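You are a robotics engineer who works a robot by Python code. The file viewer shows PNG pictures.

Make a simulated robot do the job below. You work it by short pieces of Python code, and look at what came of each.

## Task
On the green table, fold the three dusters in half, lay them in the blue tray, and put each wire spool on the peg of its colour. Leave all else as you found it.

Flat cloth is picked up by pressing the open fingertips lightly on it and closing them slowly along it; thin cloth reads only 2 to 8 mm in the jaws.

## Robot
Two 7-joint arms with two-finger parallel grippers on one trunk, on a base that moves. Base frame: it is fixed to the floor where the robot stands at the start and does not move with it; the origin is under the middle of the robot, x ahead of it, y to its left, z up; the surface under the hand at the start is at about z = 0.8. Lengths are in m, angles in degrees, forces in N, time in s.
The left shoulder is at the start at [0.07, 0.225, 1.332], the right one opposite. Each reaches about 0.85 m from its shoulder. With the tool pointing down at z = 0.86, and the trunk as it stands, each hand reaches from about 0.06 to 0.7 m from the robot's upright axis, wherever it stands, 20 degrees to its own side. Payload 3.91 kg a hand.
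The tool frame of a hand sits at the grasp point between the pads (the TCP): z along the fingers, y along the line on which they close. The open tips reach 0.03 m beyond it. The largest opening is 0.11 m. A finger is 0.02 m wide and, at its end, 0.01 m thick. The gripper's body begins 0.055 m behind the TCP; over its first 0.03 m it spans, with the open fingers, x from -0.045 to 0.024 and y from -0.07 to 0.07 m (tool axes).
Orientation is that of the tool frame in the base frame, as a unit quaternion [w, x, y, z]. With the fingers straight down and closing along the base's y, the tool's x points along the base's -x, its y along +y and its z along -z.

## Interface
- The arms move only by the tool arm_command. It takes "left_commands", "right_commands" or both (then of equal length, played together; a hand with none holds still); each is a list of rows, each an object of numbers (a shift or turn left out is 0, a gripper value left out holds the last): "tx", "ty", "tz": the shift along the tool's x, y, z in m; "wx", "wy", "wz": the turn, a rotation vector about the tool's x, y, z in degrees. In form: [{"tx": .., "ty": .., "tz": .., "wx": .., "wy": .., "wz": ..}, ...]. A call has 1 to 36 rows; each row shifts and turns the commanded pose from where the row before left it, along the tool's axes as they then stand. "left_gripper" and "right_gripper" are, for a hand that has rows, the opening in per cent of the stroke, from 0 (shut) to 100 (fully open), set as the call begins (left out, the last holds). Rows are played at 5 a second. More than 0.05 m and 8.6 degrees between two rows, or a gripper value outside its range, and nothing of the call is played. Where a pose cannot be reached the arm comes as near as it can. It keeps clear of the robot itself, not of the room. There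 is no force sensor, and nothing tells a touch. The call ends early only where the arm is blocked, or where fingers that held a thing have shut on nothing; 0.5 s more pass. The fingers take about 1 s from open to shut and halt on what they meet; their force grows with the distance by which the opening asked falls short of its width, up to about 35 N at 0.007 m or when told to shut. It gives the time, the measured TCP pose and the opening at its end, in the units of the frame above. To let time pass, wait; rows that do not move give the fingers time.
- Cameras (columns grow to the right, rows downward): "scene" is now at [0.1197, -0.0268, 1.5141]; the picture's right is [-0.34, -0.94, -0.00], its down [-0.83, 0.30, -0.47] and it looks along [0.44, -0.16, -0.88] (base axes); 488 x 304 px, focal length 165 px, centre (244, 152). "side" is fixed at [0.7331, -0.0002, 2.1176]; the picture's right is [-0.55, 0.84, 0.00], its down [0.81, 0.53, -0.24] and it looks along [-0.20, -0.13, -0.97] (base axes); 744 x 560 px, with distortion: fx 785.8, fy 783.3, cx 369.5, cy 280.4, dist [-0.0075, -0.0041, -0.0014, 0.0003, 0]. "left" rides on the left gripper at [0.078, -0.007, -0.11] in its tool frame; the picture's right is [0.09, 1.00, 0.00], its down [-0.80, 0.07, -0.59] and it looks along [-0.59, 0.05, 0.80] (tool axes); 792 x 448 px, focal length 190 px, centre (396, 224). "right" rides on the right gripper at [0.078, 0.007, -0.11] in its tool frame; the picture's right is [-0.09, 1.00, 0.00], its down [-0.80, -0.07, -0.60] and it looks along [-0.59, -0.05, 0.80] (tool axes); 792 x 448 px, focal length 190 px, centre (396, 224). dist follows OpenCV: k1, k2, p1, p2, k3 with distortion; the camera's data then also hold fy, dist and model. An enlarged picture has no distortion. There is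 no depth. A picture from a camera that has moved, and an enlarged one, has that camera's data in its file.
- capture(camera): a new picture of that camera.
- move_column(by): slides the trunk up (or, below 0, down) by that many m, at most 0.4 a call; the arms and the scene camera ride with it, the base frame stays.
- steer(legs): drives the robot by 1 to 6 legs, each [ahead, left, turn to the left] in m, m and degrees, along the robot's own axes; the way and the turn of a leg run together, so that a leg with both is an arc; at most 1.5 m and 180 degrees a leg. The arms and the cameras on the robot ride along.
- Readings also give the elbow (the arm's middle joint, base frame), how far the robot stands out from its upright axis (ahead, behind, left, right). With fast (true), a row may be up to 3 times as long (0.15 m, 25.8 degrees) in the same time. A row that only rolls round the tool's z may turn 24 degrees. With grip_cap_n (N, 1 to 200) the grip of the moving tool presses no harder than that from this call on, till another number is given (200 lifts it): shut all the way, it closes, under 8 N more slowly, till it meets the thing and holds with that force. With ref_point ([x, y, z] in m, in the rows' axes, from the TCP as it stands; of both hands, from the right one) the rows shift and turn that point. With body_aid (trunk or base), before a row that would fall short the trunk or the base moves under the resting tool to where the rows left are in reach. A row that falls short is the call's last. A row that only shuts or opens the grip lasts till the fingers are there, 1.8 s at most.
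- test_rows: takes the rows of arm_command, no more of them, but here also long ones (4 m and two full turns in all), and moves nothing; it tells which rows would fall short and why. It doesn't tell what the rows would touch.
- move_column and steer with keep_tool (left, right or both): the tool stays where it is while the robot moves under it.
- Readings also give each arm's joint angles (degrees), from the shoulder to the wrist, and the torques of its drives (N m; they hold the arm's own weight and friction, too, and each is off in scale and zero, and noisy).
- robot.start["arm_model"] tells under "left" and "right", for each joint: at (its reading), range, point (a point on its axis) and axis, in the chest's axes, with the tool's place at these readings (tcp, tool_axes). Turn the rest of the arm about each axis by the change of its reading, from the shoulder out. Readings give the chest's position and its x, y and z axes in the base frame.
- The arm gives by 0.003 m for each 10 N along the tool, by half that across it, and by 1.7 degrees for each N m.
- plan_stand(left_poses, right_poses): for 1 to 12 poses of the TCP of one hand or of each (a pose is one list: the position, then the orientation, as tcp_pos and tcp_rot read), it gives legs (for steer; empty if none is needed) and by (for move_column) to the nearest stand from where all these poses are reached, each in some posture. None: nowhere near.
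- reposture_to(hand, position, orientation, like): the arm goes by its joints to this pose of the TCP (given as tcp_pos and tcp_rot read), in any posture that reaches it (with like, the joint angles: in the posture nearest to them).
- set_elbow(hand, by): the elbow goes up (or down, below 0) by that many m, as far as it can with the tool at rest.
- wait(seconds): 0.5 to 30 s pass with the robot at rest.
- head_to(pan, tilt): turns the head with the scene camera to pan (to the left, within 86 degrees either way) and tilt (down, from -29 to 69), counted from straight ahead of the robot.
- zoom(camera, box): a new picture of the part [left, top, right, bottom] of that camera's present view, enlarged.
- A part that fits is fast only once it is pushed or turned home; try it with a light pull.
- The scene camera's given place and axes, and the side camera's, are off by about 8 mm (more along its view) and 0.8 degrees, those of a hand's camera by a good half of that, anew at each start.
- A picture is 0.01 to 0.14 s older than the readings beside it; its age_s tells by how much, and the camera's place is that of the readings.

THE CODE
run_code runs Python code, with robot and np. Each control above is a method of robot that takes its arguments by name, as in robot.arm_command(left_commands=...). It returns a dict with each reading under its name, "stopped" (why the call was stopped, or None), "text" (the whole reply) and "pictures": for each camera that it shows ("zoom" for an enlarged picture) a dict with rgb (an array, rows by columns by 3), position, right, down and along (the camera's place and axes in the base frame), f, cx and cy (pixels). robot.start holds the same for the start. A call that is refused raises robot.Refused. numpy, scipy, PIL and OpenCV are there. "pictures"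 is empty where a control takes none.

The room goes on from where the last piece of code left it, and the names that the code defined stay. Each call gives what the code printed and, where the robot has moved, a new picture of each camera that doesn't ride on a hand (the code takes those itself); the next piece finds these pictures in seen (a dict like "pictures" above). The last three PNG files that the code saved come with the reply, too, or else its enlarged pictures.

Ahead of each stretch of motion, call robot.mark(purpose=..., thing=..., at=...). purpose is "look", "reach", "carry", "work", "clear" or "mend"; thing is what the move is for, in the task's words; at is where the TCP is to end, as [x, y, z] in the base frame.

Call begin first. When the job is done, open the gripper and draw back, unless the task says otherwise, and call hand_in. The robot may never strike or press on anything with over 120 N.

Request:
begin()

```text
The code runs in /workdir/runs/start0.
t: 0.0
left_tcp_pos: [0.443, -0.0235, 0.9244]
left_tcp_rot: [0.0, 0.0, 1.0, 0.001]
left_gripper_width: 0.11
left_joint angles: [11.8, -7.2, -33.7, 90.7, 2.5, -104.4, 32.0]
left_joint torques: [10.74, -7.38, 0.56, 4.74, -0.15, 0.06, 0.16]
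left_elbow: [0.147, 0.176, 1.045]
right_tcp_pos: [0.359, -0.3655, 1.0229]
right_tcp_rot: [-0.001, 0.0, 1.0, 0.001]
right_gripper_width: 0.11
right_joint angles: [-33.9, 105.7, 17.6, 122.3, -68.6, 1.9, 129.6]
right_joint torques: [8.31, 8.5, 7.83, -0.53, 0.0, 0.23, 0.09]
right_elbow: [0.134, -0.512, 1.393]
trunk travel left (down, up): [-0.827, 0.113]
robot x, y, heading: [0.004, -0.0011, 0.2]
stands out: [0.49, 0.26, 0.28, 0.59]
chest position: [0.0041, -0.0027, 1.3315]
chest axes: [[1.0, 0.0, -0.003], [0.0, 1.0, 0.002], [0.003, -0.002, 1.0]]
head pan, tilt: [-20.1, 62.0]
at 0 s; pictures: scene, side
```

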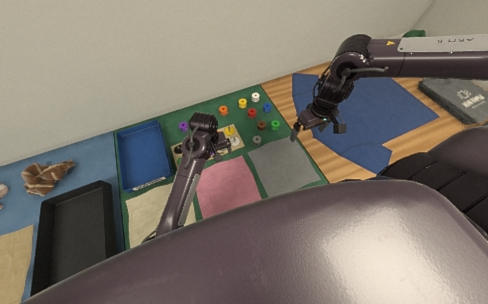

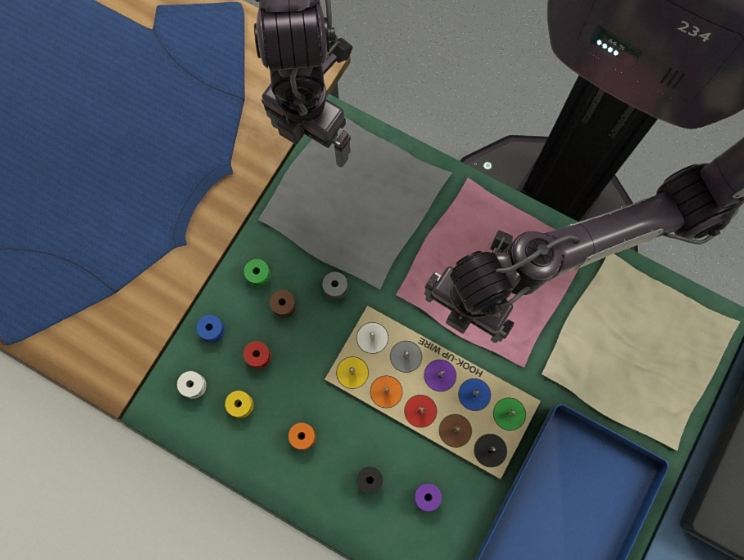

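```python
import json
print(robot.start.keys())
for k,v in robot.start.items():
    if k not in ('pictures','text'): print(k, v)
for k,p in robot.start['pictures'].items():
    print(k, {a:(b if a!='rgb' else b.shape) for a,b in p.items()})
print([m for m in dir(robot) if not m.startswith('_')])
from PIL import Image
def save(p,name,scale=1):
    im=Image.fromarray(p['rgb'] if isinstance(p,dict) else p)
    if scale!=1: im=im.resize((int(im.width*scale),int(im.height*scale)),Image.LANCZOS)
    im.save(name)
r=robot.zoom(camera='side',box=[310,290,560,490]); z1=r['pictures']['zoom']; print({a:(b if a!='rgb' else b.shape) for a,b in z1.items()})
r=robot.zoom(camera='side',box=[160,240,400,460]); z2=r['pictures']['zoom']
r=robot.zoom(camera='scene',box=[110,70,330,240]); z3=r['pictures']['zoom']
```

```text
dict_keys(['stopped', 'text', 't', 'left_tcp_pos', 'left_tcp_rot', 'left_gripper_width', 'left_joint angles', 'left_joint torques', 'left_elbow', 'right_tcp_pos', 'right_tcp_rot', 'right_gripper_width', 'right_joint angles', 'right_joint torques', 'right_elbow', 'trunk travel left (down, up)', 'robot x, y, heading', 'stands out', 'chest position', 'chest axes', 'head pan, tilt', 'pictures', 'arm_model'])
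stopped None
t 0.0
left_tcp_pos [0.443, -0.0235, 0.9244]
left_tcp_rot [0.0, 0.0, 1.0, 0.001]
left_gripper_width 0.11
left_joint angles [11.8, -7.2, -33.7, 90.7, 2.5, -104.4, 32.0]
left_joint torques [10.74, -7.38, 0.56, 4.74, -0.15, 0.06, 0.16]
left_elbow [0.147, 0.176, 1.045]
right_tcp_pos [0.359, -0.3655, 1.0229]
right_tcp_rot [-0.001, 0.0, 1.0, 0.001]
right_gripper_width 0.11
right_joint angles [-33.9, 105.7, 17.6, 122.3, -68.6, 1.9, 129.6]
right_joint torques [8.31, 8.5, 7.83, -0.53, 0.0, 0.23, 0.09]
right_elbow [0.134, -0.512, 1.393]
trunk travel left (down, up) [-0.827, 0.113]
robot x, y, heading [0.004, -0.0011, 0.2]
stands out [0.49, 0.26, 0.28, 0.59]
chest position [0.0041, -0.0027, 1.3315]
chest axes [[1.0, 0.0, -0.003], [0.0, 1.0, 0.002], [0.003, -0.002, 1.0]]
head pan, tilt [-20.1, 62.0]
arm_model {'left': {'at': [11.78, -7.21, -33.75, 90.74, 2.48, -104.37, 31.99], 'range': [[-66.0, 170.0], [-23.0, 147.0], [-147.0, 147.0], [2.0, 144.0], [-84.0, 84.0], [-115.0, 115.0], [-172.0, 172.0]], 'point': [[0.0659, 0.1577, 0.0001], [0.0659, 0.2277, -0.0001], [0.0844, 0.2162, -0.0874], [0.1436, 0.1785, -0.2863], [0.3748, 0.0193, -0.2332], [0.4363, -0.0191, -0.2142], [0.4366, -0.0193, -0.2692]], 'axis': [[0.0, -1.0, 0.002], [0.9783, 0.0004, 0.2072], [-0.2055, 0.1275, 0.9703], [-0.5651, -0.8249, -0.0113], [-0.2159, 0.1346, 0.9671], [-0.5301, -0.8479, -0.0003], [-0.0055, 0.0031, 1.0]], 'slides': [False, False, False, False, False, False, False], 'tcp': [0.4374, -0.0197, -0.4042], 'tool_axes': [[-1.0, 0.0003, -0.0055], [0.0004, 1.0, -0.0031], [0.0055, -0.0031, -1.0]]}, 'right': {'at': [-33.92, 105.67, 17.63, 122.3, -68.56, 1.86, 129.64], 'range': [[-66.0, 170.0], [-23.0, 147.0], [-147.0, 147.0], [2.0, 144.0], [-84.0, 84.0], [-115.0, 115.0], [-172.0, 172.0]], 'point': [[0.0659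, -0.1523, 0.0007], [0.0659, -0.2223, 0.0009], [0.0794, -0.3089, 0.0212], [0.13, -0.5094, 0.0631], [0.3498, -0.3586, -0.0398], [0.3518, -0.3608, -0.1148], [0.352, -0.3609, -0.1698]], 'axis': [[0.0, -1.0, 0.002], [-0.8315, 0.0011, 0.5555], [0.15, -0.9624, 0.2265], [0.2579, 0.2592, 0.9308], [0.6368, -0.7701, 0.0381], [0.7706, 0.6373, 0.0018], [0.0049, -0.0031, -1.0]], 'slides': [False, False, False, False, False, False, False], 'tcp': [0.3527, -0.3614, -0.3048], 'tool_axes': [[-1.0, 0.0008, -0.0049], [0.0008, 1.0, -0.0031], [0.0049, -0.0031, -1.0]]}}
scene {'position': array([ 0.1197, -0.0268,  1.5141]), 'right': array([-3.431e-01, -9.393e-01, -9.000e-04]), 'down': array([-0.8306,  0.3039, -0.4666]), 'along': array([ 0.4386, -0.1594, -0.8845]), 'f': 165.0, 'cx': 244.0, 'cy': 152.0, 'age_s': 0.047, 'rgb': (304, 488, 3)}
right {'position': array([ 0.2811, -0.359 ,  1.1331]), 'right': array([0.087 , 0.9962, 0.0024]), 'down': array([ 0.8015, -0.0714,  0.5937]), 'along': array([ 0.5916, -0.0498, -0.8048]), 'f': 189.7, 'cx': 396.0, 'cy': 224.0, 'age_s': 0.03, 'rgb': (448, 792, 3)}
left {'position': array([ 0.3649, -0.0309,  1.0343]), 'right': array([-0.0891,  0.9961,  0.0024]), 'down': array([0.801 , 0.0703, 0.5945]), 'along': array([ 0.5919,  0.0549, -0.8041]), 'f': 189.7, 'cx': 396.0, 'cy': 224.0, 'age_s': 0.031, 'rgb': (448, 792, 3)}
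side {'position': array([ 7.3310e-01, -2.0000e-04,  2.1176e+00]), 'right': array([-0.5498,  0.8353,  0.    ]), 'down': array([ 0.8098,  0.5331, -0.2449]), 'along': array([-0.2046, -0.1347, -0.9695]), 'f': 785.8, 'cx': 369.5, 'cy': 280.4, 'fy': 783.3, 'dist': array([-0.0075, -0.0041, -0.0014,  0.0003,  0.    ]), 'model': 'radial', 'age_s': 0.115, 'rgb': (560, 744, 3)}
['Refused', 'start']
{'position': array([ 7.3310e-01, -2.0000e-04,  2.1176e+00]), 'right': array([-0.5498,  0.8353,  0.    ]), 'down': array([ 0.8098,  0.5331, -0.2449]), 'along': array([-0.2046, -0.1347, -0.9695]), 'f': 2205.5, 'cx': 187.8, 'cy': -27.2, 'age_s': 0.115, 'rgb': (564, 744, 3)}
at 0 s; pictures: 002_zoom.png, 003_zoom.png, 004_zoom.png
```

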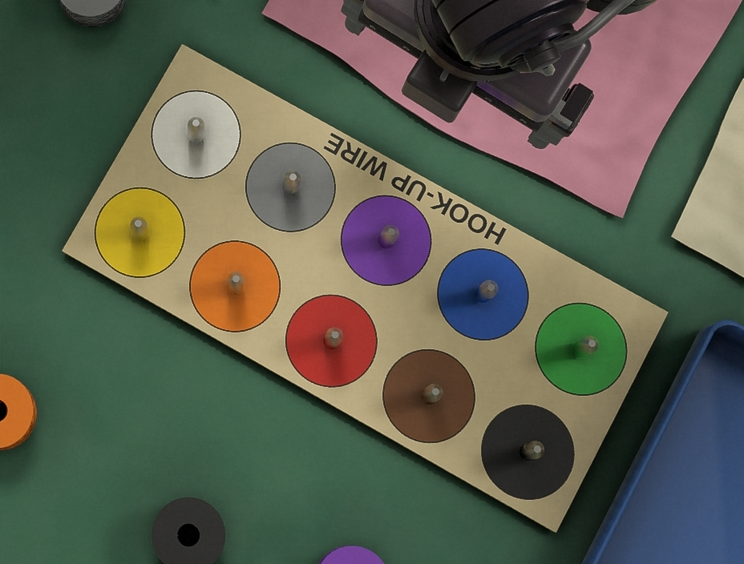

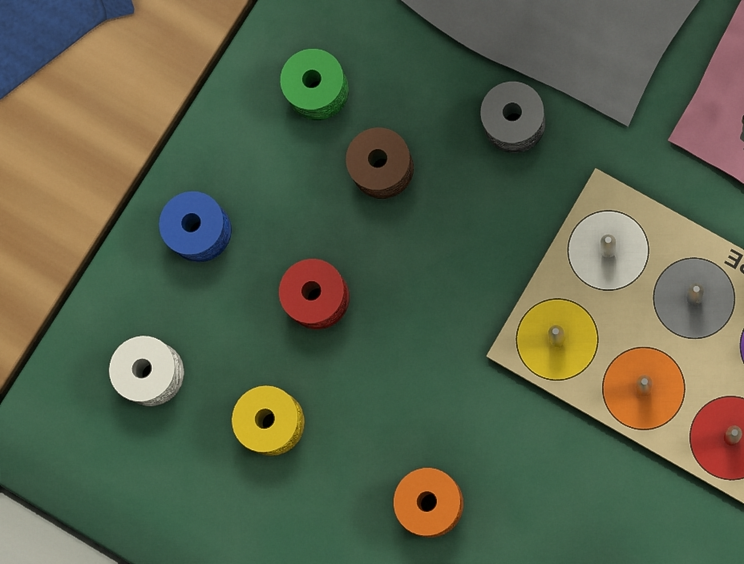

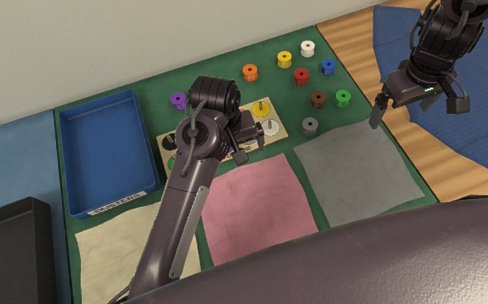

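```python
S=robot.start['pictures']
L0=robot.capture(camera='left')['pictures']['left']; R0=robot.capture(camera='right')['pictures']['right']
save(L0,'L0.png',1.5); save(R0,'R0.png',1.5)
z4=robot.zoom(camera='side',box=[400,230,744,560])['pictures']['zoom']; save(z4,'z4.png')
```

```text
at 0 s; pictures: L0.png, R0.png, z4.png
```

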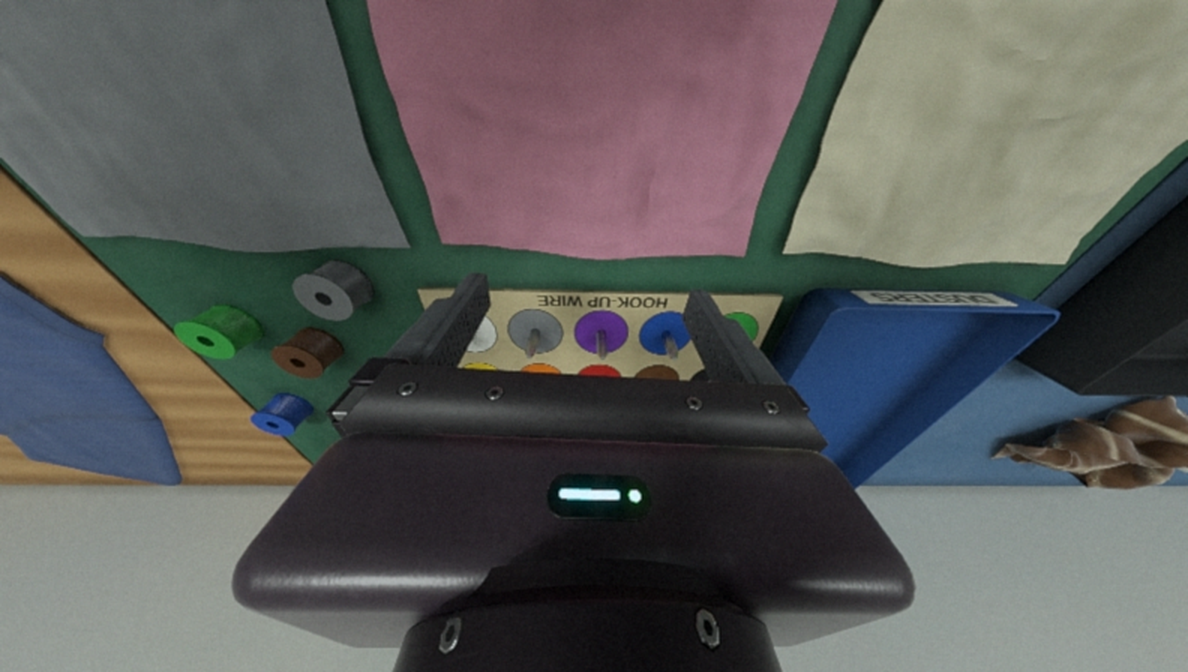

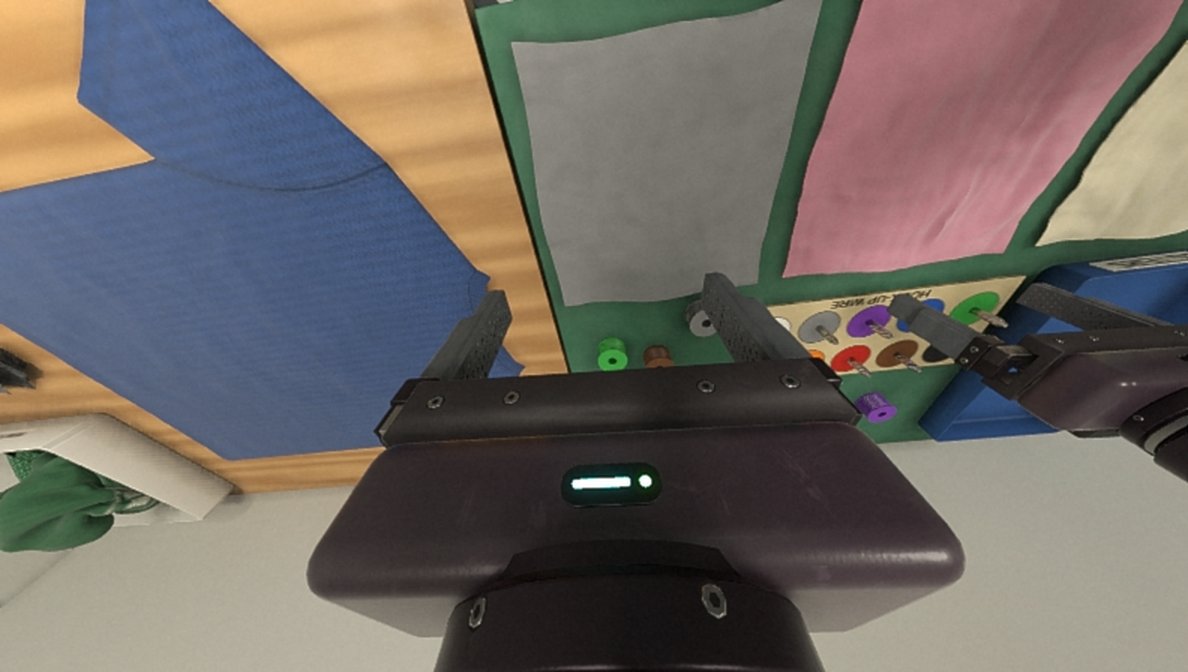

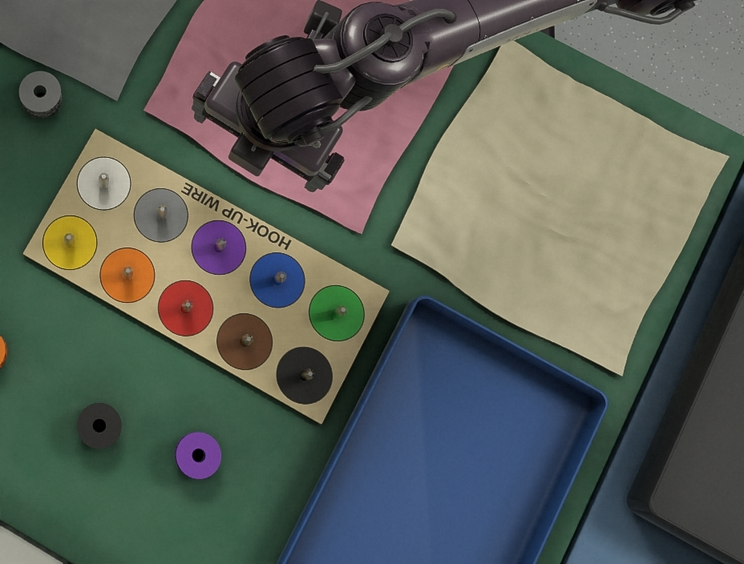

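```python
import cv2
from scipy.spatial.transform import Rotation as Rot
from scipy.optimize import least_squares
def camR(p):
    M=np.array([p['right'],p['down'],p['along']],float)
    U,_,V=np.linalg.svd(M); return U@V
def ray(p,uv):
    uv=np.atleast_2d(np.array(uv,float))
    fy=p.get('fy',p['f'])
    if 'dist' in p:
        K=np.array([[p['f'],0,p['cx']],[0,fy,p['cy']],[0,0,1]])
        n=cv2.undistortPoints(uv.reshape(-1,1,2),K,np.array(p['dist'])).reshape(-1,2)
    else:
        n=np.c_[(uv[:,0]-p['cx'])/p['f'],(uv[:,1]-p['cy'])/fy]
    d=np.c_[n,np.ones(len(n))]@camR(p)
    return d
def onz(p,uv,z):
    d=ray(p,uv); o=np.array(p['position'])
    r=o+d*((z-o[2])/d[:,2])[:,None]
    return r[0] if np.ndim(uv)==1 else r
def proj(p,X):
    X1=np.atleast_2d(np.array(X,float)); c=(X1-np.array(p['position']))@camR(p).T
    x=c[:,0]/c[:,2]; y=c[:,1]/c[:,2]
    if 'dist' in p:
        k1,k2,p1,p2,k3=p['dist']; r2=x*x+y*y; s=1+k1*r2+k2*r2**2+k3*r2**3
        x,y=x*s+2*p1*x*y+p2*(r2+2*x*x), y*s+p1*(r2+2*y*y)+2*p2*x*y
    r=np.c_[x*p['f']+p['cx'],y*p.get('fy',p['f'])+p['cy']]
    return r[0] if np.ndim(X)==1 else r
def tri(obs):
    A=np.zeros((3,3));b=np.zeros(3)
    for p,uv in obs:
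        d=ray(p,uv)[0]; d/=np.linalg.norm(d); M=np.eye(3)-np.outer(d,d); A+=M;b+=M@np.array(p['position'])
    X=np.linalg.solve(A,b)
    return X,[np.round(proj(p,X)-np.array(uv),1) for p,uv in obs]
np.set_printoptions(precision=4,suppress=True,linewidth=160)
sd=S['side']
pts={'greyFL':[(381,288),(411/1.5,247/1.5),None],'greyFR':[(259,218),(82/1.5,236/1.5),(565/1.5,305/1.5)],
'pinkFR':[(397,294),(442/1.5,244/1.5),(783/1.5,277/1.5)],'pinkFL':[(527,366),(746/1.5,256/1.5),(1004/1.5,252/1.5)],
'creamFR':[(542,373),(783/1.5,253/1.5),(1036/1.5,246/1.5)],'creamFL':[(678,449),(1067/1.5,264/1.5),None]}
for k,(a,b,c) in pts.items():
    obs=[(sd,a),(L0,b)]+([(R0,c)] if c else [])
    print(k,tri(obs), tri(obs[1:]) if c else '')
def topdown(p,z,x0=0.1,x1=0.9,y0=-0.55,y1=0.55,res=0.001):
    xs=np.arange(x1,x0,-res); ys=np.arange(y1,y0,-res)
    X,Y=np.meshgrid(xs,ys,indexing='ij')
    uv=proj(p,np.c_[X.ravel(),Y.ravel(),np.full(X.size,z)]).astype(np.float32)
    im=cv2.remap(p['rgb'],uv[:,0].reshape(X.shape),uv[:,1].reshape(X.shape),cv2.INTER_CUBIC)
    im=np.ascontiguousarray(im)
    for x in np.arange(np.ceil(x0*10)/10,x1,0.1):
        r=int(round((x1-x)/res)); cv2.line(im,(0,r),(12,r),(255,255,0),1); cv2.putText(im,'%.1f'%x,(14,r+4),0,0.4,(255,255,0),1)
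    for y in np.arange(np.ceil(y0*10)/10,y1,0.1):
        c=int(round((y1-y)/res)); cv2.line(im,(c,0),(c,12),(255,255,0),1); cv2.putText(im,'%.1f'%y,(c-10,24),0,0.4,(255,255,0),1)
    return im
save(topdown(sd,0.8),'td.png')
```

```text
greyFL (array([ 0.4556, -0.1611,  0.815 ]), [array([-0.8, -2.6]), array([4.3, 2.4])]) 
greyFR (array([ 0.4668, -0.4096,  0.8121]), [array([-1.2, -2.7]), array([ 5. , -0.4]), array([1.4, 1.1])]) (array([ 0.4653, -0.412 ,  0.8133]), [array([-0.1, -1.6]), array([0. , 0.9])])
pinkFR (array([ 0.4505, -0.137 ,  0.8097]), [array([-3.4, -2.8]), array([5.6, 0.4]), array([1.7, 0.2])]) (array([ 0.449 , -0.1419,  0.8124]), [array([ 0. , -0.5]), array([-0.1,  0.3])])
pinkFL (array([0.4398, 0.1131, 0.8034]), [array([-5.1,  0.3]), array([ 7.3, -0.2]), array([-0.2, -1.8])]) (array([0.4364, 0.096 , 0.8172]), [array([-0. ,  0.1]), array([ 0., -0.])])
creamFR (array([0.4351, 0.1418, 0.8043]), [array([-3.8,  0.2]), array([6.8, 0.4]), array([-1.3, -1.6])]) (array([0.4305, 0.1215, 0.8206]), [array([-0.1,  0.1]), array([ 0.1, -0.1])])
creamFL (array([0.4207, 0.3968, 0.7967]), [array([-2.7,  2. ]), array([ 6.9, -3. ])])
at 0 s; pictures: td.png
```

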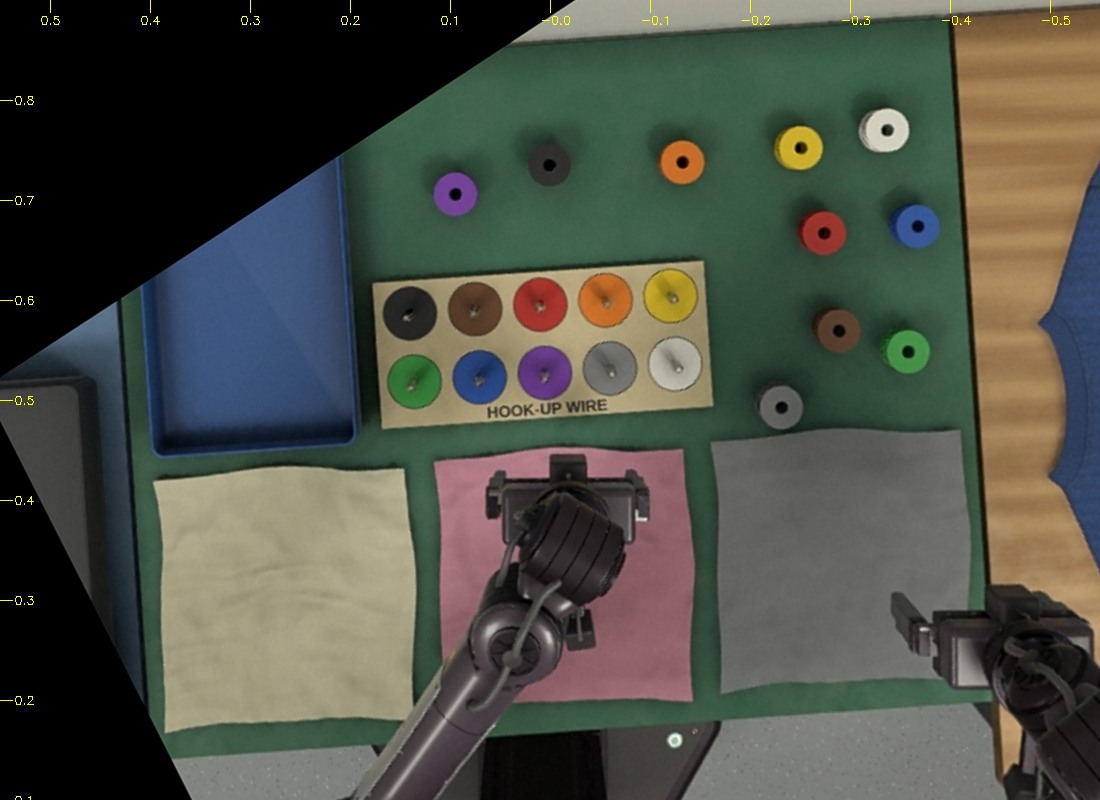

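```python
def Z(cam,box):
    return robot.zoom(camera=cam,box=list(box))['pictures']['zoom']
zl1=Z('left',[265,140,535,293]); save(zl1,'a.png',1.5)
zl2=Z('left',[40,140,310,293]); save(zl2,'b.png',1.5)
zl3=Z('left',[490,140,760,293]); save(zl3,'c.png',1.5)
print(zl1['rgb'].shape,zl1['f'],zl1['cx'],zl1['cy'])
```

```text
(448, 792, 3) 555.6 384.3 246.0
at 0 s; pictures: a.png, b.png, c.png
```

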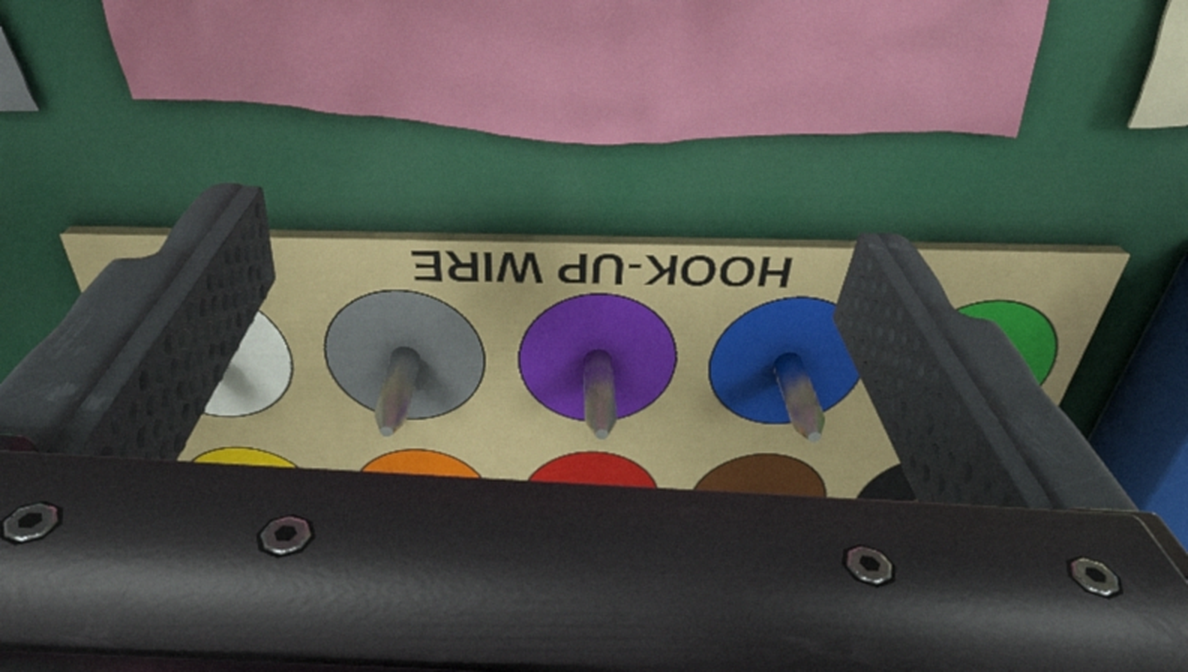

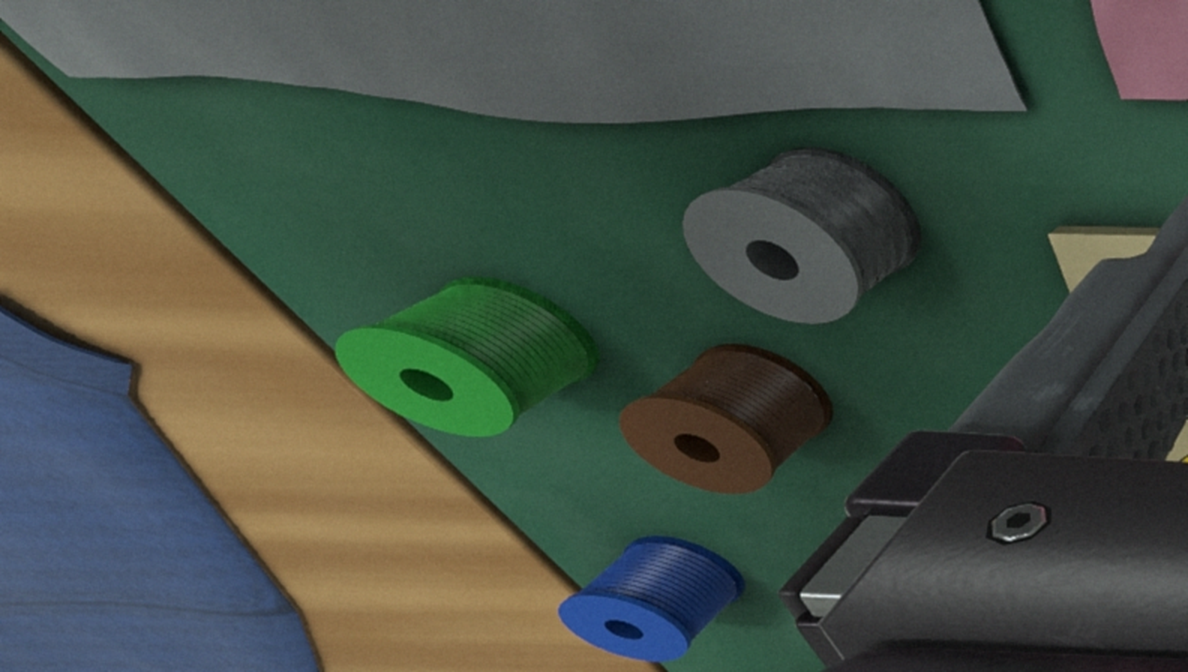

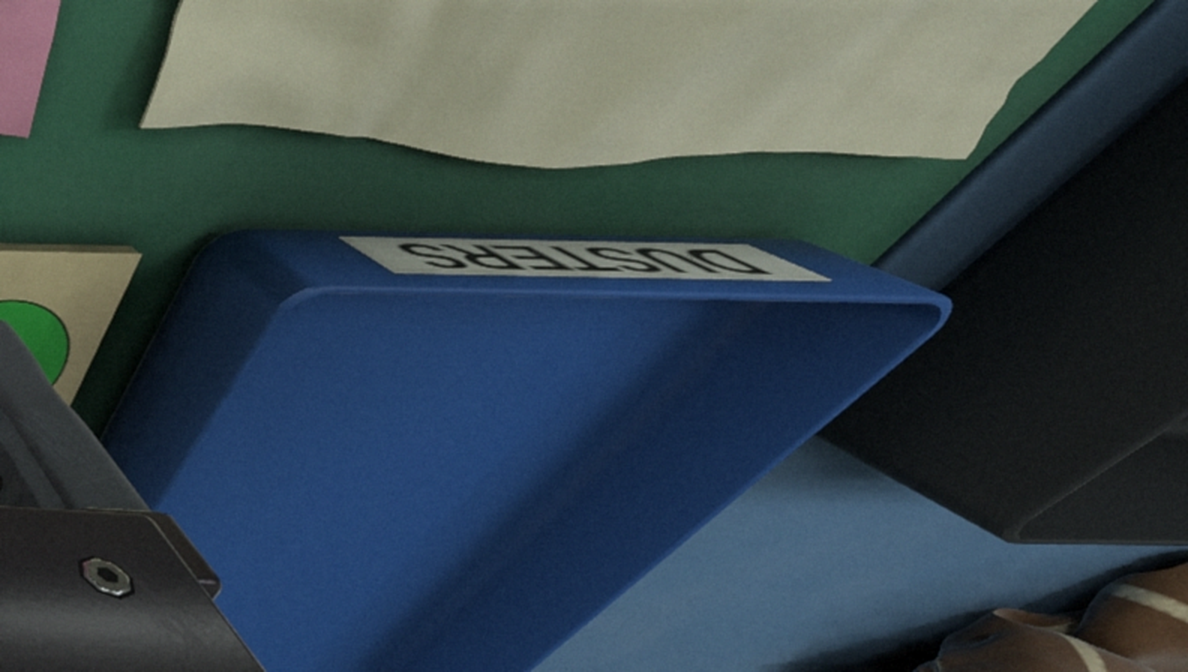

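```python
zr1=Z('right',[490,150,730,290]); save(zr1,'a.png',1.5)
zr2=Z('right',[300,150,540,290]); save(zr2,'b.png',1.5)
zs1=Z('scene',[170,85,290,160]); save(zs1,'c.png',2.4)
print(zr1['rgb'].shape,zs1['rgb'].shape)
```

```text
(448, 792, 3) (304, 488, 3)
at 0 s; pictures: a.png, b.png, c.png
```

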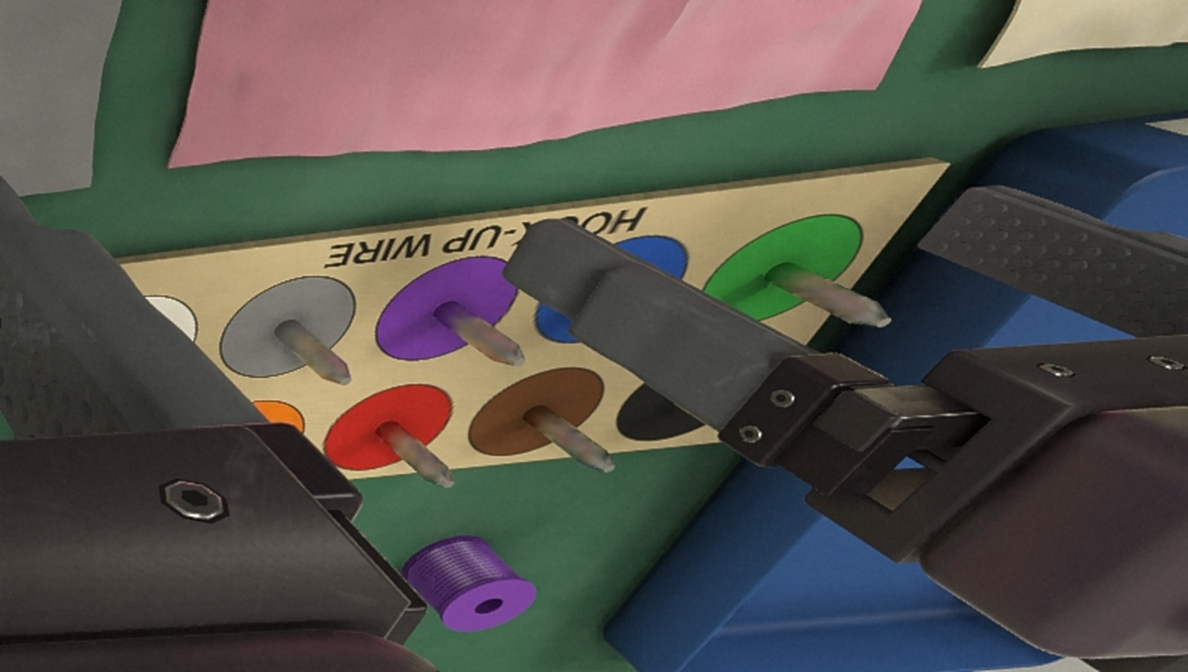

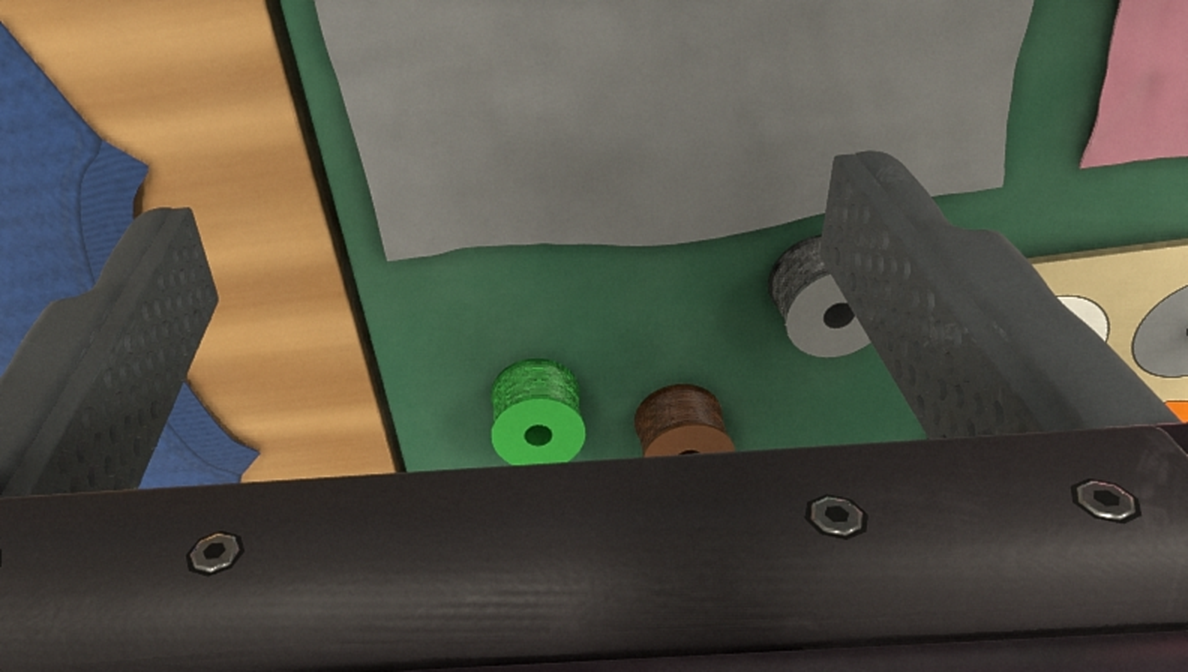

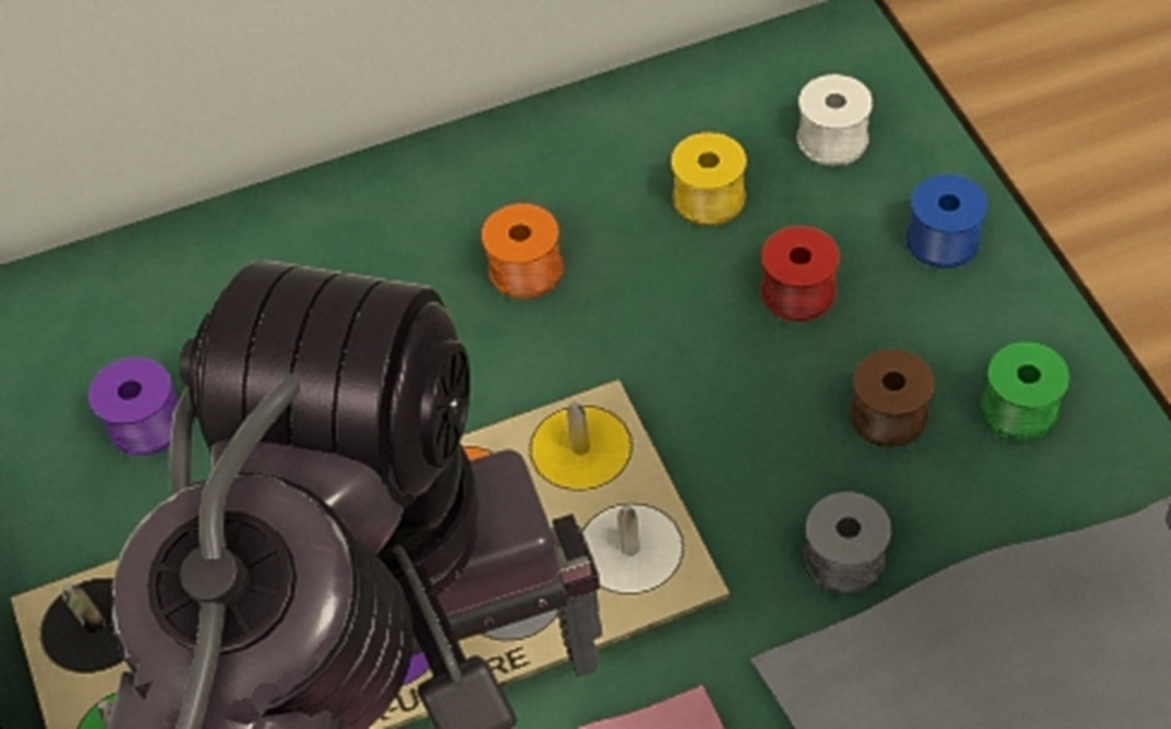

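```python
def q2R(q): return Rot.from_quat([q[1],q[2],q[3],q[0]]).as_matrix()
def R2q(R):
    q=Rot.from_matrix(R).as_quat(); return [float(q[3]),float(q[0]),float(q[1]),float(q[2])]
st0=robot.start
TP={h:(np.array(st0[h+'_tcp_pos']),q2R(st0[h+'_tcp_rot'])) for h in('left','right')}
OBS=[]  # (cam, pic, name, uv, sigma_px, toolpose)
def add(cam,p,sc,d,sig=1.0,tp=None):
    if tp is None and cam in TP: tp=TP[cam]
    for k,v in d.items(): OBS.append((cam,p,k,np.array(v,float)/sc,sig,tp))
add('left',zl1,1.5,{'c_pinkFR':(133,98),'c_pinkFL':(1017,137),'c_greyFL':(39,110),'c_creamFR':(1129,127),'b_NR':(61,234),'b_NL':(1129,254),'p_grey':(387,430),'p_purple':(601,433),'p_blue':(814,436),
 'T_fn-':(262,187),'T_ff-':(275,279),'T_fn+':(859,234),'T_ff+':(834,313),'T_so-':(31,522),'T_si-':(285,535),'T_si+':(869,565),'T_so+':(1095,577)})
add('left',zl2,1.5,{'c_greyFR':(70,76),'s_grey':(772,260),'s_green':(426,384),'s_brown':(696,447),'s_blue':(624,629)})
add('left',zl3,1.5,{'c_creamFL':(967,159)})
add('right',zr1,1.5,{'c_greyFL':(91,186),'c_pinkFR':(168,167),'c_pinkFL':(877,89),'c_creamFR':(979,67),'b_NL':(950,164),'p_grey':(345,381),'p_purple':(519,361),'p_green':(885,323),'p_red':(449,484),'p_brown':(610,468),'s_purple':(489,606)})
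add('right',zr2,1.5,{'c_greyFR':(386,261),'s_green':(538,435),'s_grey':(838,315),'T_fn-':(190,208),'T_ff-':(218,298),'T_fn+':(835,156),'T_ff+':(821,256),'T_si-':(215,552),'T_si+':(836,516),'T_so+':(1105,499)})
add('scene',zs1,2.4,{'s_white':(835,100),'s_yellow':(708,160),'s_orange':(519,232),'s_red':(800,256),'s_blue':(949,203),'s_brown':(894,381),'s_green':(1028,374),'s_grey':(848,527),'s_purple':(129,389),'b_FR':(619,380),'b_NR':(728,595),'b_FL':(12,598),'c_greyFL':(751,659),'c_pinkFR':(704,686),'p_yellow':(576,405),'p_white':(627,507)},0.7)
add('side',z1,1,{'b_NR':(183,44),'b_FR':(62,252),'b_FL':(556,532),'b_NL':(668,313),'p_white':(196,122),'p_grey':(292,177),'p_purple':(391,231),'p_blue':(490,286),'p_green':(592,343),'p_yellow':(138,222),'p_orange':(236,277),'p_red':(335,334),'p_brown':(435,392),'p_black':(537,450),'c_pinkFR':(263,13),'c_pinkFL':(623,217),'c_creamFR':(672,236),'s_black':(188,535)})
add('side',z2,1,{'s_green':(311,78),'s_grey':(512,111),'s_brown':(377,158),'s_blue':(191,222),'s_red':(311,290),'s_white':(142,368),'s_yellow':(265,418),'s_orange':(427,501),'c_greyFL':(628,126)})
add('side',z4,1,{'s_purple':(198,455),'c_creamFL':(622,375)})
add('side',sd,1,{'c_greyFR':(259,218)},1.0)
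CAMS=['left','right','scene','side']
def corr(p,c):
    # c: 3 shift + 3 rotvec, both in the camera's own axes
    R=camR(p); q=dict(p); q['position']=np.array(p['position'])+c[:3]@R
    R2=Rot.from_rotvec(c[3:]).as_matrix().T@R
    q['right'],q['down'],q['along']=R2; return q
def bundle(verbose=True):
    names=sorted({o[2] for o in OBS if not o[2].startswith('T_')})
    z0={'c':0.805,'b':0.81,'p':0.85,'s':0.84}
    X0=[]
    for n in names:
        o=[o for o in OBS if o[2]==n][0]; X0.append(onz(o[1],o[3],z0.get(n[0],0.82)))
    x0=np.r_[np.zeros(24),np.ravel(X0),[0.805,0.81,0.85,0.84],[0.01,0.03,0.02,-0.06,0.025,0.045]]
    N=len(names); idx={n:i for i,n in enumerate(names)}
    def un(x): return {c:x[6*i:6*i+6] for i,c in enumerate(CAMS)},x[24:24+3*N].reshape(-1,3),dict(zip('cbps',x[24+3*N:28+3*N])),x[28+3*N:]
    def res(x,det=False):
        C,X,zz,t=un(x); r=[]; cache={}; D=[]
        for cam,p,n,uv,sig,tp in OBS:
            if id(p) not in cache: cache[id(p)]=corr(p,C[cam])
            if n.startswith('T_'):
                s=1 if n[-1]=='+' else -1
                loc={'fn':[t[0],s*0.055,t[1]],'ff':[-t[0],s*0.055,t[1]],'si':[t[2],s*t[4],t[3]],'so':[t[2],s*t[5],t[3]]}[n[2:4]]
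                P=tp[0]+tp[1]@np.array(loc); sg=sig*(2 if n[2]=='f' else 1)
            else: P=X[idx[n]]; sg=sig
            e=proj(cache[id(p)],P)-uv; r+=list(e/sg); D.append((cam,n,np.round(e,1)))
        if det: return D
        for c in CAMS:
            k=0.6 if c in('left','right') else 1
            r+=list(C[c][:3]/(0.005*k*np.array([1,1,1.6])))+list(C[c][3:]/np.radians(0.55*k))
        for n in names:
            if n[0] in zz: r.append((X[idx[n],2]-zz[n[0]])/(0.0015 if n[0]=='c' else 0.0002))
        r+=[(t[0]-0.01)/0.001,(t[1]-0.03)/0.0005,(t[2]-0.024)/0.002]
        return np.array(r)
    s=least_squares(res,x0,x_scale=0.001,loss='soft_l1',f_scale=2)
    C,X,zz,t=un(s.x); cov=np.linalg.inv(s.jac.T@s.jac); sdv=np.sqrt(np.diag(cov))
    if verbose:
        print('cost',s.cost,len(s.fun))
        for c in CAMS: print(c,C[c][:3]*1000,np.degrees(C[c][3:]))
        print(zz,sdv[24+3*N:28+3*N],t)
        for n in names: print(n,X[idx[n]],sdv[24+3*idx[n]:27+3*idx[n]]*1000)
        print([d for d in res(s.x,True) if np.abs(d[2]).max()>1.8])
    return C,{n:X[idx[n]] for n in names},zz
CAL,PT,ZZ=bundle()
```

```text
cost 20.349596109296442 237
left [1.4721 0.7992 0.7932] [-0.1841  0.3373  0.3622]
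right [-4.8562  2.199  -1.3141] [ 0.2412 -0.2832 -0.0611]
scene [-0.9848 -1.4605  6.1979] [-0.3178  0.3777  0.5687]
side [ 1.2834 -0.5102 -3.0178] [ 0.1714 -0.4995  0.4764]
{'c': np.float64(0.8037733299155504), 'b': np.float64(0.8044521832483393), 'p': np.float64(0.842562484325169), 's': np.float64(0.827105080693154)} [0.0011 0.0011 0.0009 0.001 ] [ 0.0094  0.0301  0.0242 -0.0634  0.0242  0.0441]
b_FL [0.622  0.1661 0.8045] [1.0756 0.9648 1.0694]
b_FR [ 0.6427 -0.1636  0.8044] [1.0108 0.7669 1.068 ]
b_NL [0.4777 0.1575 0.8044] [0.7827 0.8627 1.0526]
b_NR [ 0.497  -0.1724  0.8045] [0.751  0.5563 1.0577]
c_creamFL [0.4263 0.3848 0.8054] [0.9419 1.6945 1.1929]
c_creamFR [0.4376 0.1368 0.8052] [0.7015 0.866  1.1516]
c_greyFL [ 0.46   -0.1702  0.8012] [0.633  0.4199 0.9861]
c_greyFR [ 0.471  -0.4205  0.8033] [0.8997 0.7399 1.1005]
c_pinkFL [0.4433 0.1065 0.8048] [0.6864 0.7626 1.1246]
c_pinkFR [ 0.4538 -0.1425  0.8024] [0.618  0.4104 0.9946]
p_black [0.5923 0.1295 0.8426] [1.022  0.9083 0.9279]
p_blue [0.5274 0.0598 0.8426] [0.8067 0.6208 0.9208]
p_brown [0.5958 0.0645 0.8426] [0.9039 0.7653 0.9254]
p_green [0.5238 0.1253 0.8426] [0.8483 0.7855 0.9243]
p_grey [ 0.5356 -0.07    0.8425] [0.7201 0.4588 0.9103]
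p_orange [ 0.6028 -0.0662  0.8426] [0.9539 0.7638 0.9279]
p_purple [ 0.5313 -0.0052  0.8425] [0.7359 0.5083 0.9127]
p_red [ 0.5993 -0.0008  0.8426] [0.8827 0.7006 0.924 ]
p_white [ 0.5393 -0.1351  0.8426] [0.8434 0.6468 0.9264]
p_yellow [ 0.607  -0.1312  0.8426] [0.9183 0.6908 0.9262]
s_black [ 0.739  -0.0109  0.8271] [1.159  0.9028 0.9792]
s_blue [ 0.6762 -0.3731  0.8271] [1.1129 0.9048 0.9846]
s_brown [ 0.5739 -0.2949  0.8271] [0.8833 0.6771 0.9729]
s_green [ 0.5528 -0.3627  0.8271] [0.8576 0.6529 0.9665]
s_grey [ 0.499  -0.2374  0.8271] [0.6655 0.4544 0.9498]
s_orange [ 0.7407 -0.1413  0.8271] [1.1485 0.8524 0.9782]
s_purple [0.7107 0.0817 0.8271] [1.1437 0.97   0.975 ]
s_red [ 0.6702 -0.2807  0.8271] [1.0868 0.8544 0.9783]
s_white [ 0.7713 -0.3435  0.8271] [1.2807 1.0396 0.9793]
s_yellow [ 0.7541 -0.258   0.8271] [1.2033 0.9269 0.9788]
[('left', 'T_ff+', array([-0.3,  3. ]))]
at 0 s; pictures: none, as the robot has not moved
```

```python
def C(cam,p): return corr(p,CAL[cam])
def zfit(p,xy,uv):
    zs=np.arange(0.77,0.88,0.0001); e=np.linalg.norm(proj(p,np.c_[np.tile(xy[:2],(len(zs),1)),zs])-np.array(uv),axis=1); i=e.argmin(); return zs[i],e[i]
print(zfit(C('left',zl1),PT['b_NR'],np.array([66,227])/1.5),zfit(C('left',zl1),PT['b_NL'],np.array([1118,246])/1.5),zfit(C('right',zr1),PT['b_NL'],np.array([932,157])/1.5))
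def overlay(p,lines,sc=1.5):
    im=cv2.resize(p['rgb'],None,fx=sc,fy=sc,interpolation=cv2.INTER_CUBIC)
    for Lz in lines:
        uv=proj(p,np.atleast_2d(np.array(Lz)))*sc-0.5
        if len(uv)==1: cv2.circle(im,tuple(np.round(uv[0]).astype(int).tolist()),2,(255,0,0),-1)
        else: cv2.polylines(im,[np.round(uv*16).astype(np.int32)],False,(255,255,0),1,cv2.LINE_AA,4)
    return im
def circ(c,r,z): 
    a=np.linspace(0,2*np.pi,50); return np.c_[c[0]+r*np.cos(a),c[1]+r*np.sin(a),np.full(50,z)]
ls=[]
for k in('grey','green','brown','blue'):
    ls+=[circ(PT['s_'+k],0.021,0.8271),circ(PT['s_'+k],0.021,0.798),circ(PT['s_'+k],0.006,0.8271)]
save(overlay(C('left',zl2),ls),'a.png')
zs2=Z('scene',[105,110,215,210]); save(zs2,'b.png',2.4)
save(topdown(C('side',sd),0.802),'c.png')
```

```text
(np.float64(0.8011999999999966), np.float64(1.0222496408346136)) (np.float64(0.7980999999999969), np.float64(0.5502755686391145)) (np.float64(0.7986999999999969), np.float64(0.1284435962663985))
at 0 s; pictures: a.png, b.png, c.png
```

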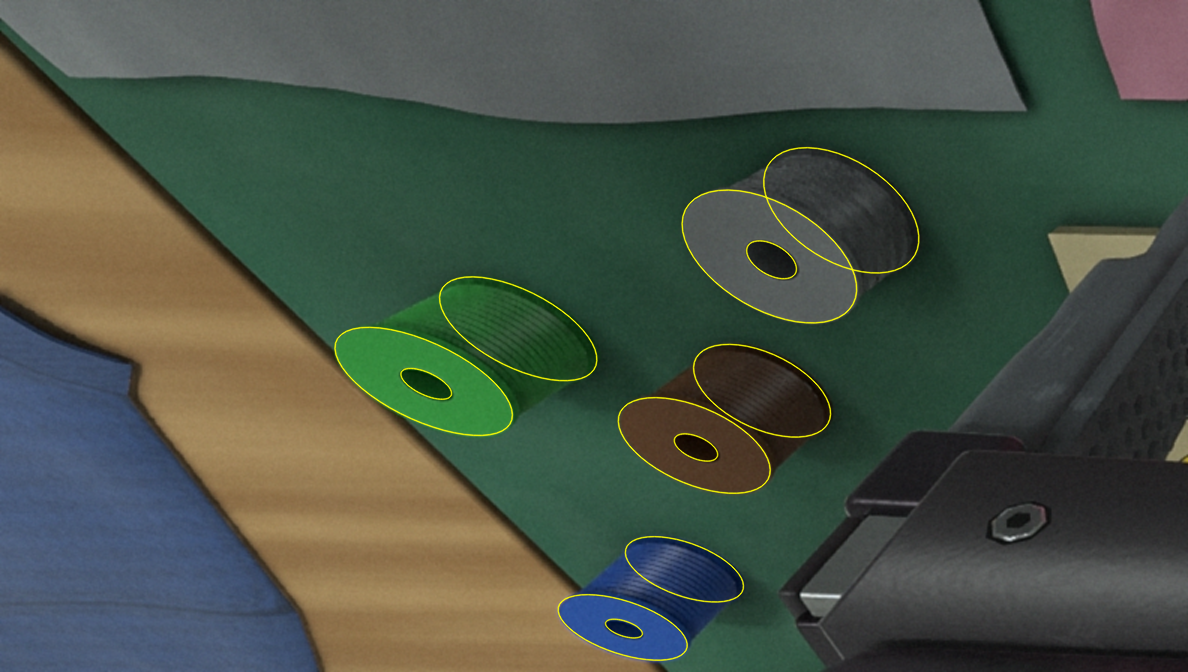

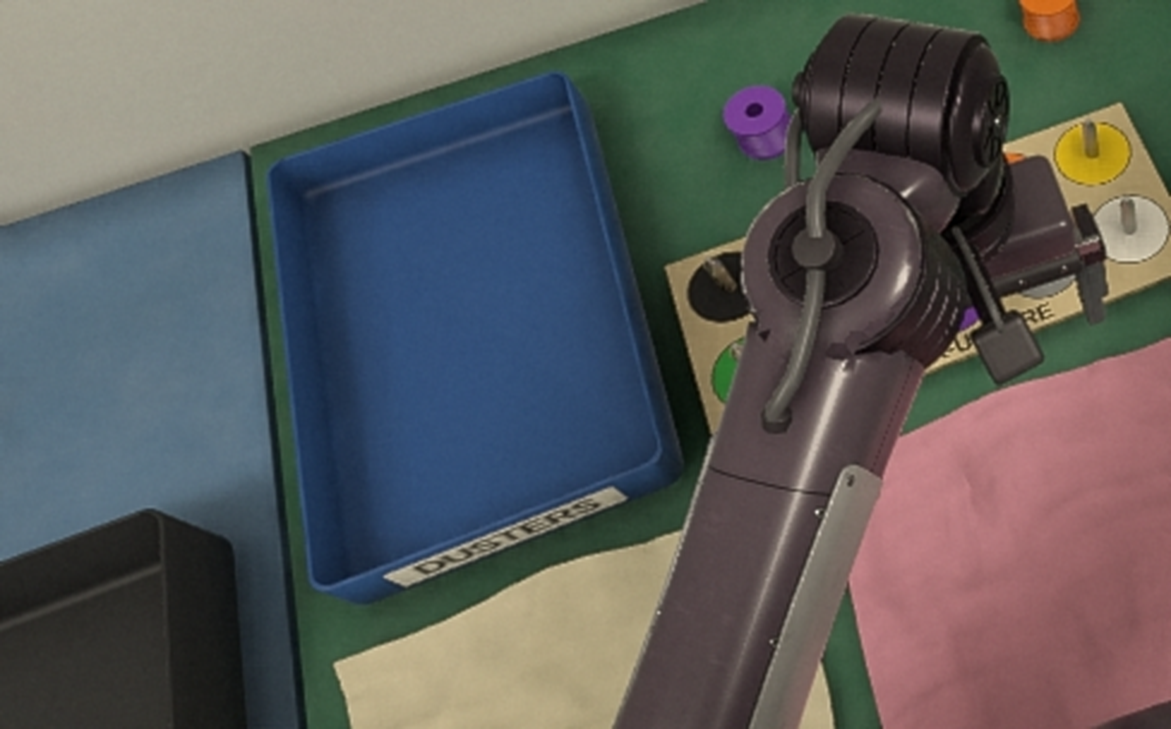

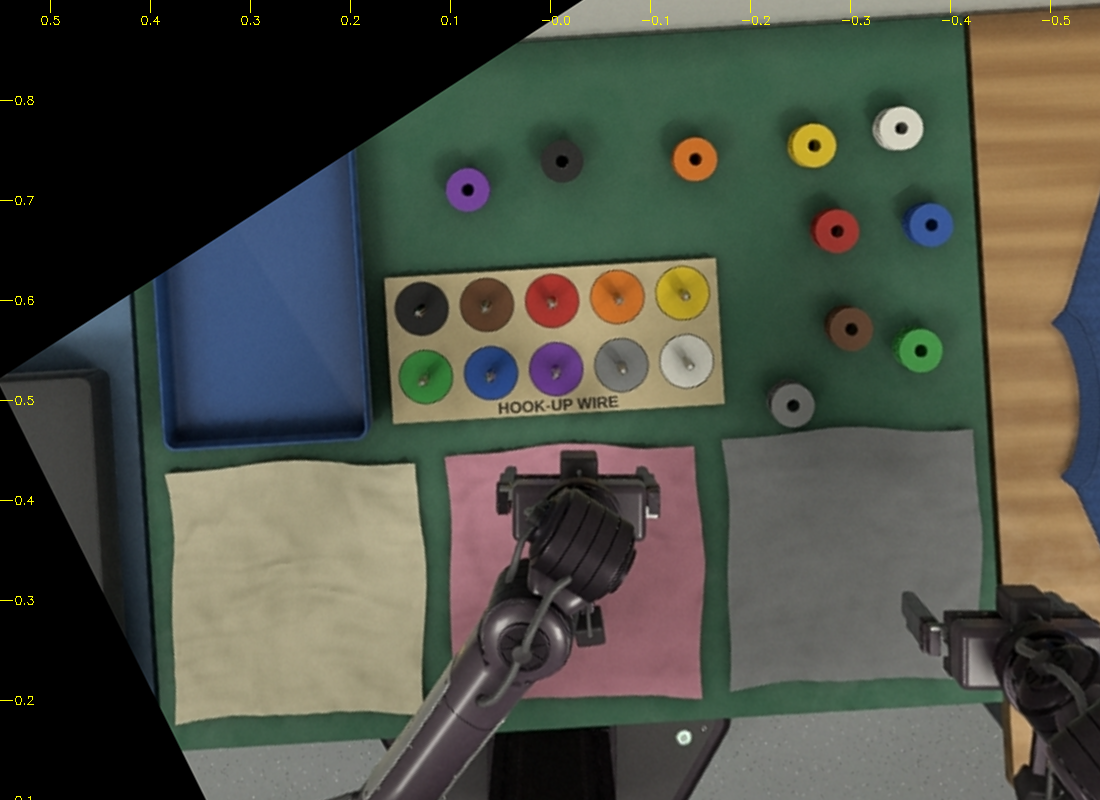

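```python
s2=C('scene',zs2); s4=C('side',z4); l3=C('left',zl3)
print(tri([(s2,np.array([660,462])/2.4),(s4,(418,297)),(l3,np.array([290,292])/1.5)]))
print(tri([(s2,np.array([312,588])/2.4),(s4,(606,401)),(l3,np.array([950,297])/1.5)]))
for uv in [(660,462),(312,588),(268,167),(566,70)]: print(onz(s2,np.array(uv)/2.4,0.845))
print('wall', onz(C('scene',zs1),np.array([[0,265],[830,0]])/2.4,0.798), onz(s2,np.array([[0,226],[700,0]])/2.4,0.798))
z5=Z('side',[230,80,500,310]); save(z5,'a.png',1.3)
z6=Z('side',[500,220,744,470]); save(z6,'b.png',1.3)
for i,(a,b) in enumerate(zip(st0['arm_model']['left']['point'],st0['arm_model']['left']['range'])): print(a,b)
print(st0['text'])
```

```text
(array([0.4714, 0.1824, 0.8317]), [array([ 0.8, -1.5]), array([2.7, 0.1]), array([-2.2, -2.2])])
(array([0.4605, 0.3767, 0.8333]), [array([1.8, 0.9]), array([ 2.2, -0.1]), array([-3.5,  5.8])])
[0.4628 0.1797 0.845 ]
[0.4567 0.372  0.845 ]
[0.7626 0.389  0.845 ]
[0.7751 0.1943 0.845 ]
wall [[ 0.8488  0.1385  0.798 ]
 [ 0.881  -0.3877  0.798 ]] [[0.8213 0.5923 0.798 ]
 [0.8536 0.1053 0.798 ]]
[0.0659, 0.1577, 0.0001] [-66.0, 170.0]
[0.0659, 0.2277, -0.0001] [-23.0, 147.0]
[0.0844, 0.2162, -0.0874] [-147.0, 147.0]
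[0.1436, 0.1785, -0.2863] [2.0, 144.0]
[0.3748, 0.0193, -0.2332] [-84.0, 84.0]
[0.4363, -0.0191, -0.2142] [-115.0, 115.0]
[0.4366, -0.0193, -0.2692] [-172.0, 172.0]
t: 0.0
left_tcp_pos: [0.443, -0.0235, 0.9244]
left_tcp_rot: [0.0, 0.0, 1.0, 0.001]
left_gripper_width: 0.11
left_joint angles: [11.8, -7.2, -33.7, 90.7, 2.5, -104.4, 32.0]
left_joint torques: [10.74, -7.38, 0.56, 4.74, -0.15, 0.06, 0.16]
left_elbow: [0.147, 0.176, 1.045]
right_tcp_pos: [0.359, -0.3655, 1.0229]
right_tcp_rot: [-0.001, 0.0, 1.0, 0.001]
right_gripper_width: 0.11
right_joint angles: [-33.9, 105.7, 17.6, 122.3, -68.6, 1.9, 129.6]
right_joint torques: [8.31, 8.5, 7.83, -0.53, 0.0, 0.23, 0.09]
right_elbow: [0.134, -0.512, 1.393]
trunk travel left (down, up): [-0.827, 0.113]
robot x, y, heading: [0.004, -0.0011, 0.2]
stands out: [0.49, 0.26, 0.28, 0.59]
chest position: [0.0041, -0.0027, 1.3315]
chest axes: [[1.0, 0.0, -0.003], [0.0, 1.0, 0.002], [0.003, -0.002, 1.0]]
head pan, tilt: [-20.1, 62.0]
at 0 s; pictures: a.png, b.png
```

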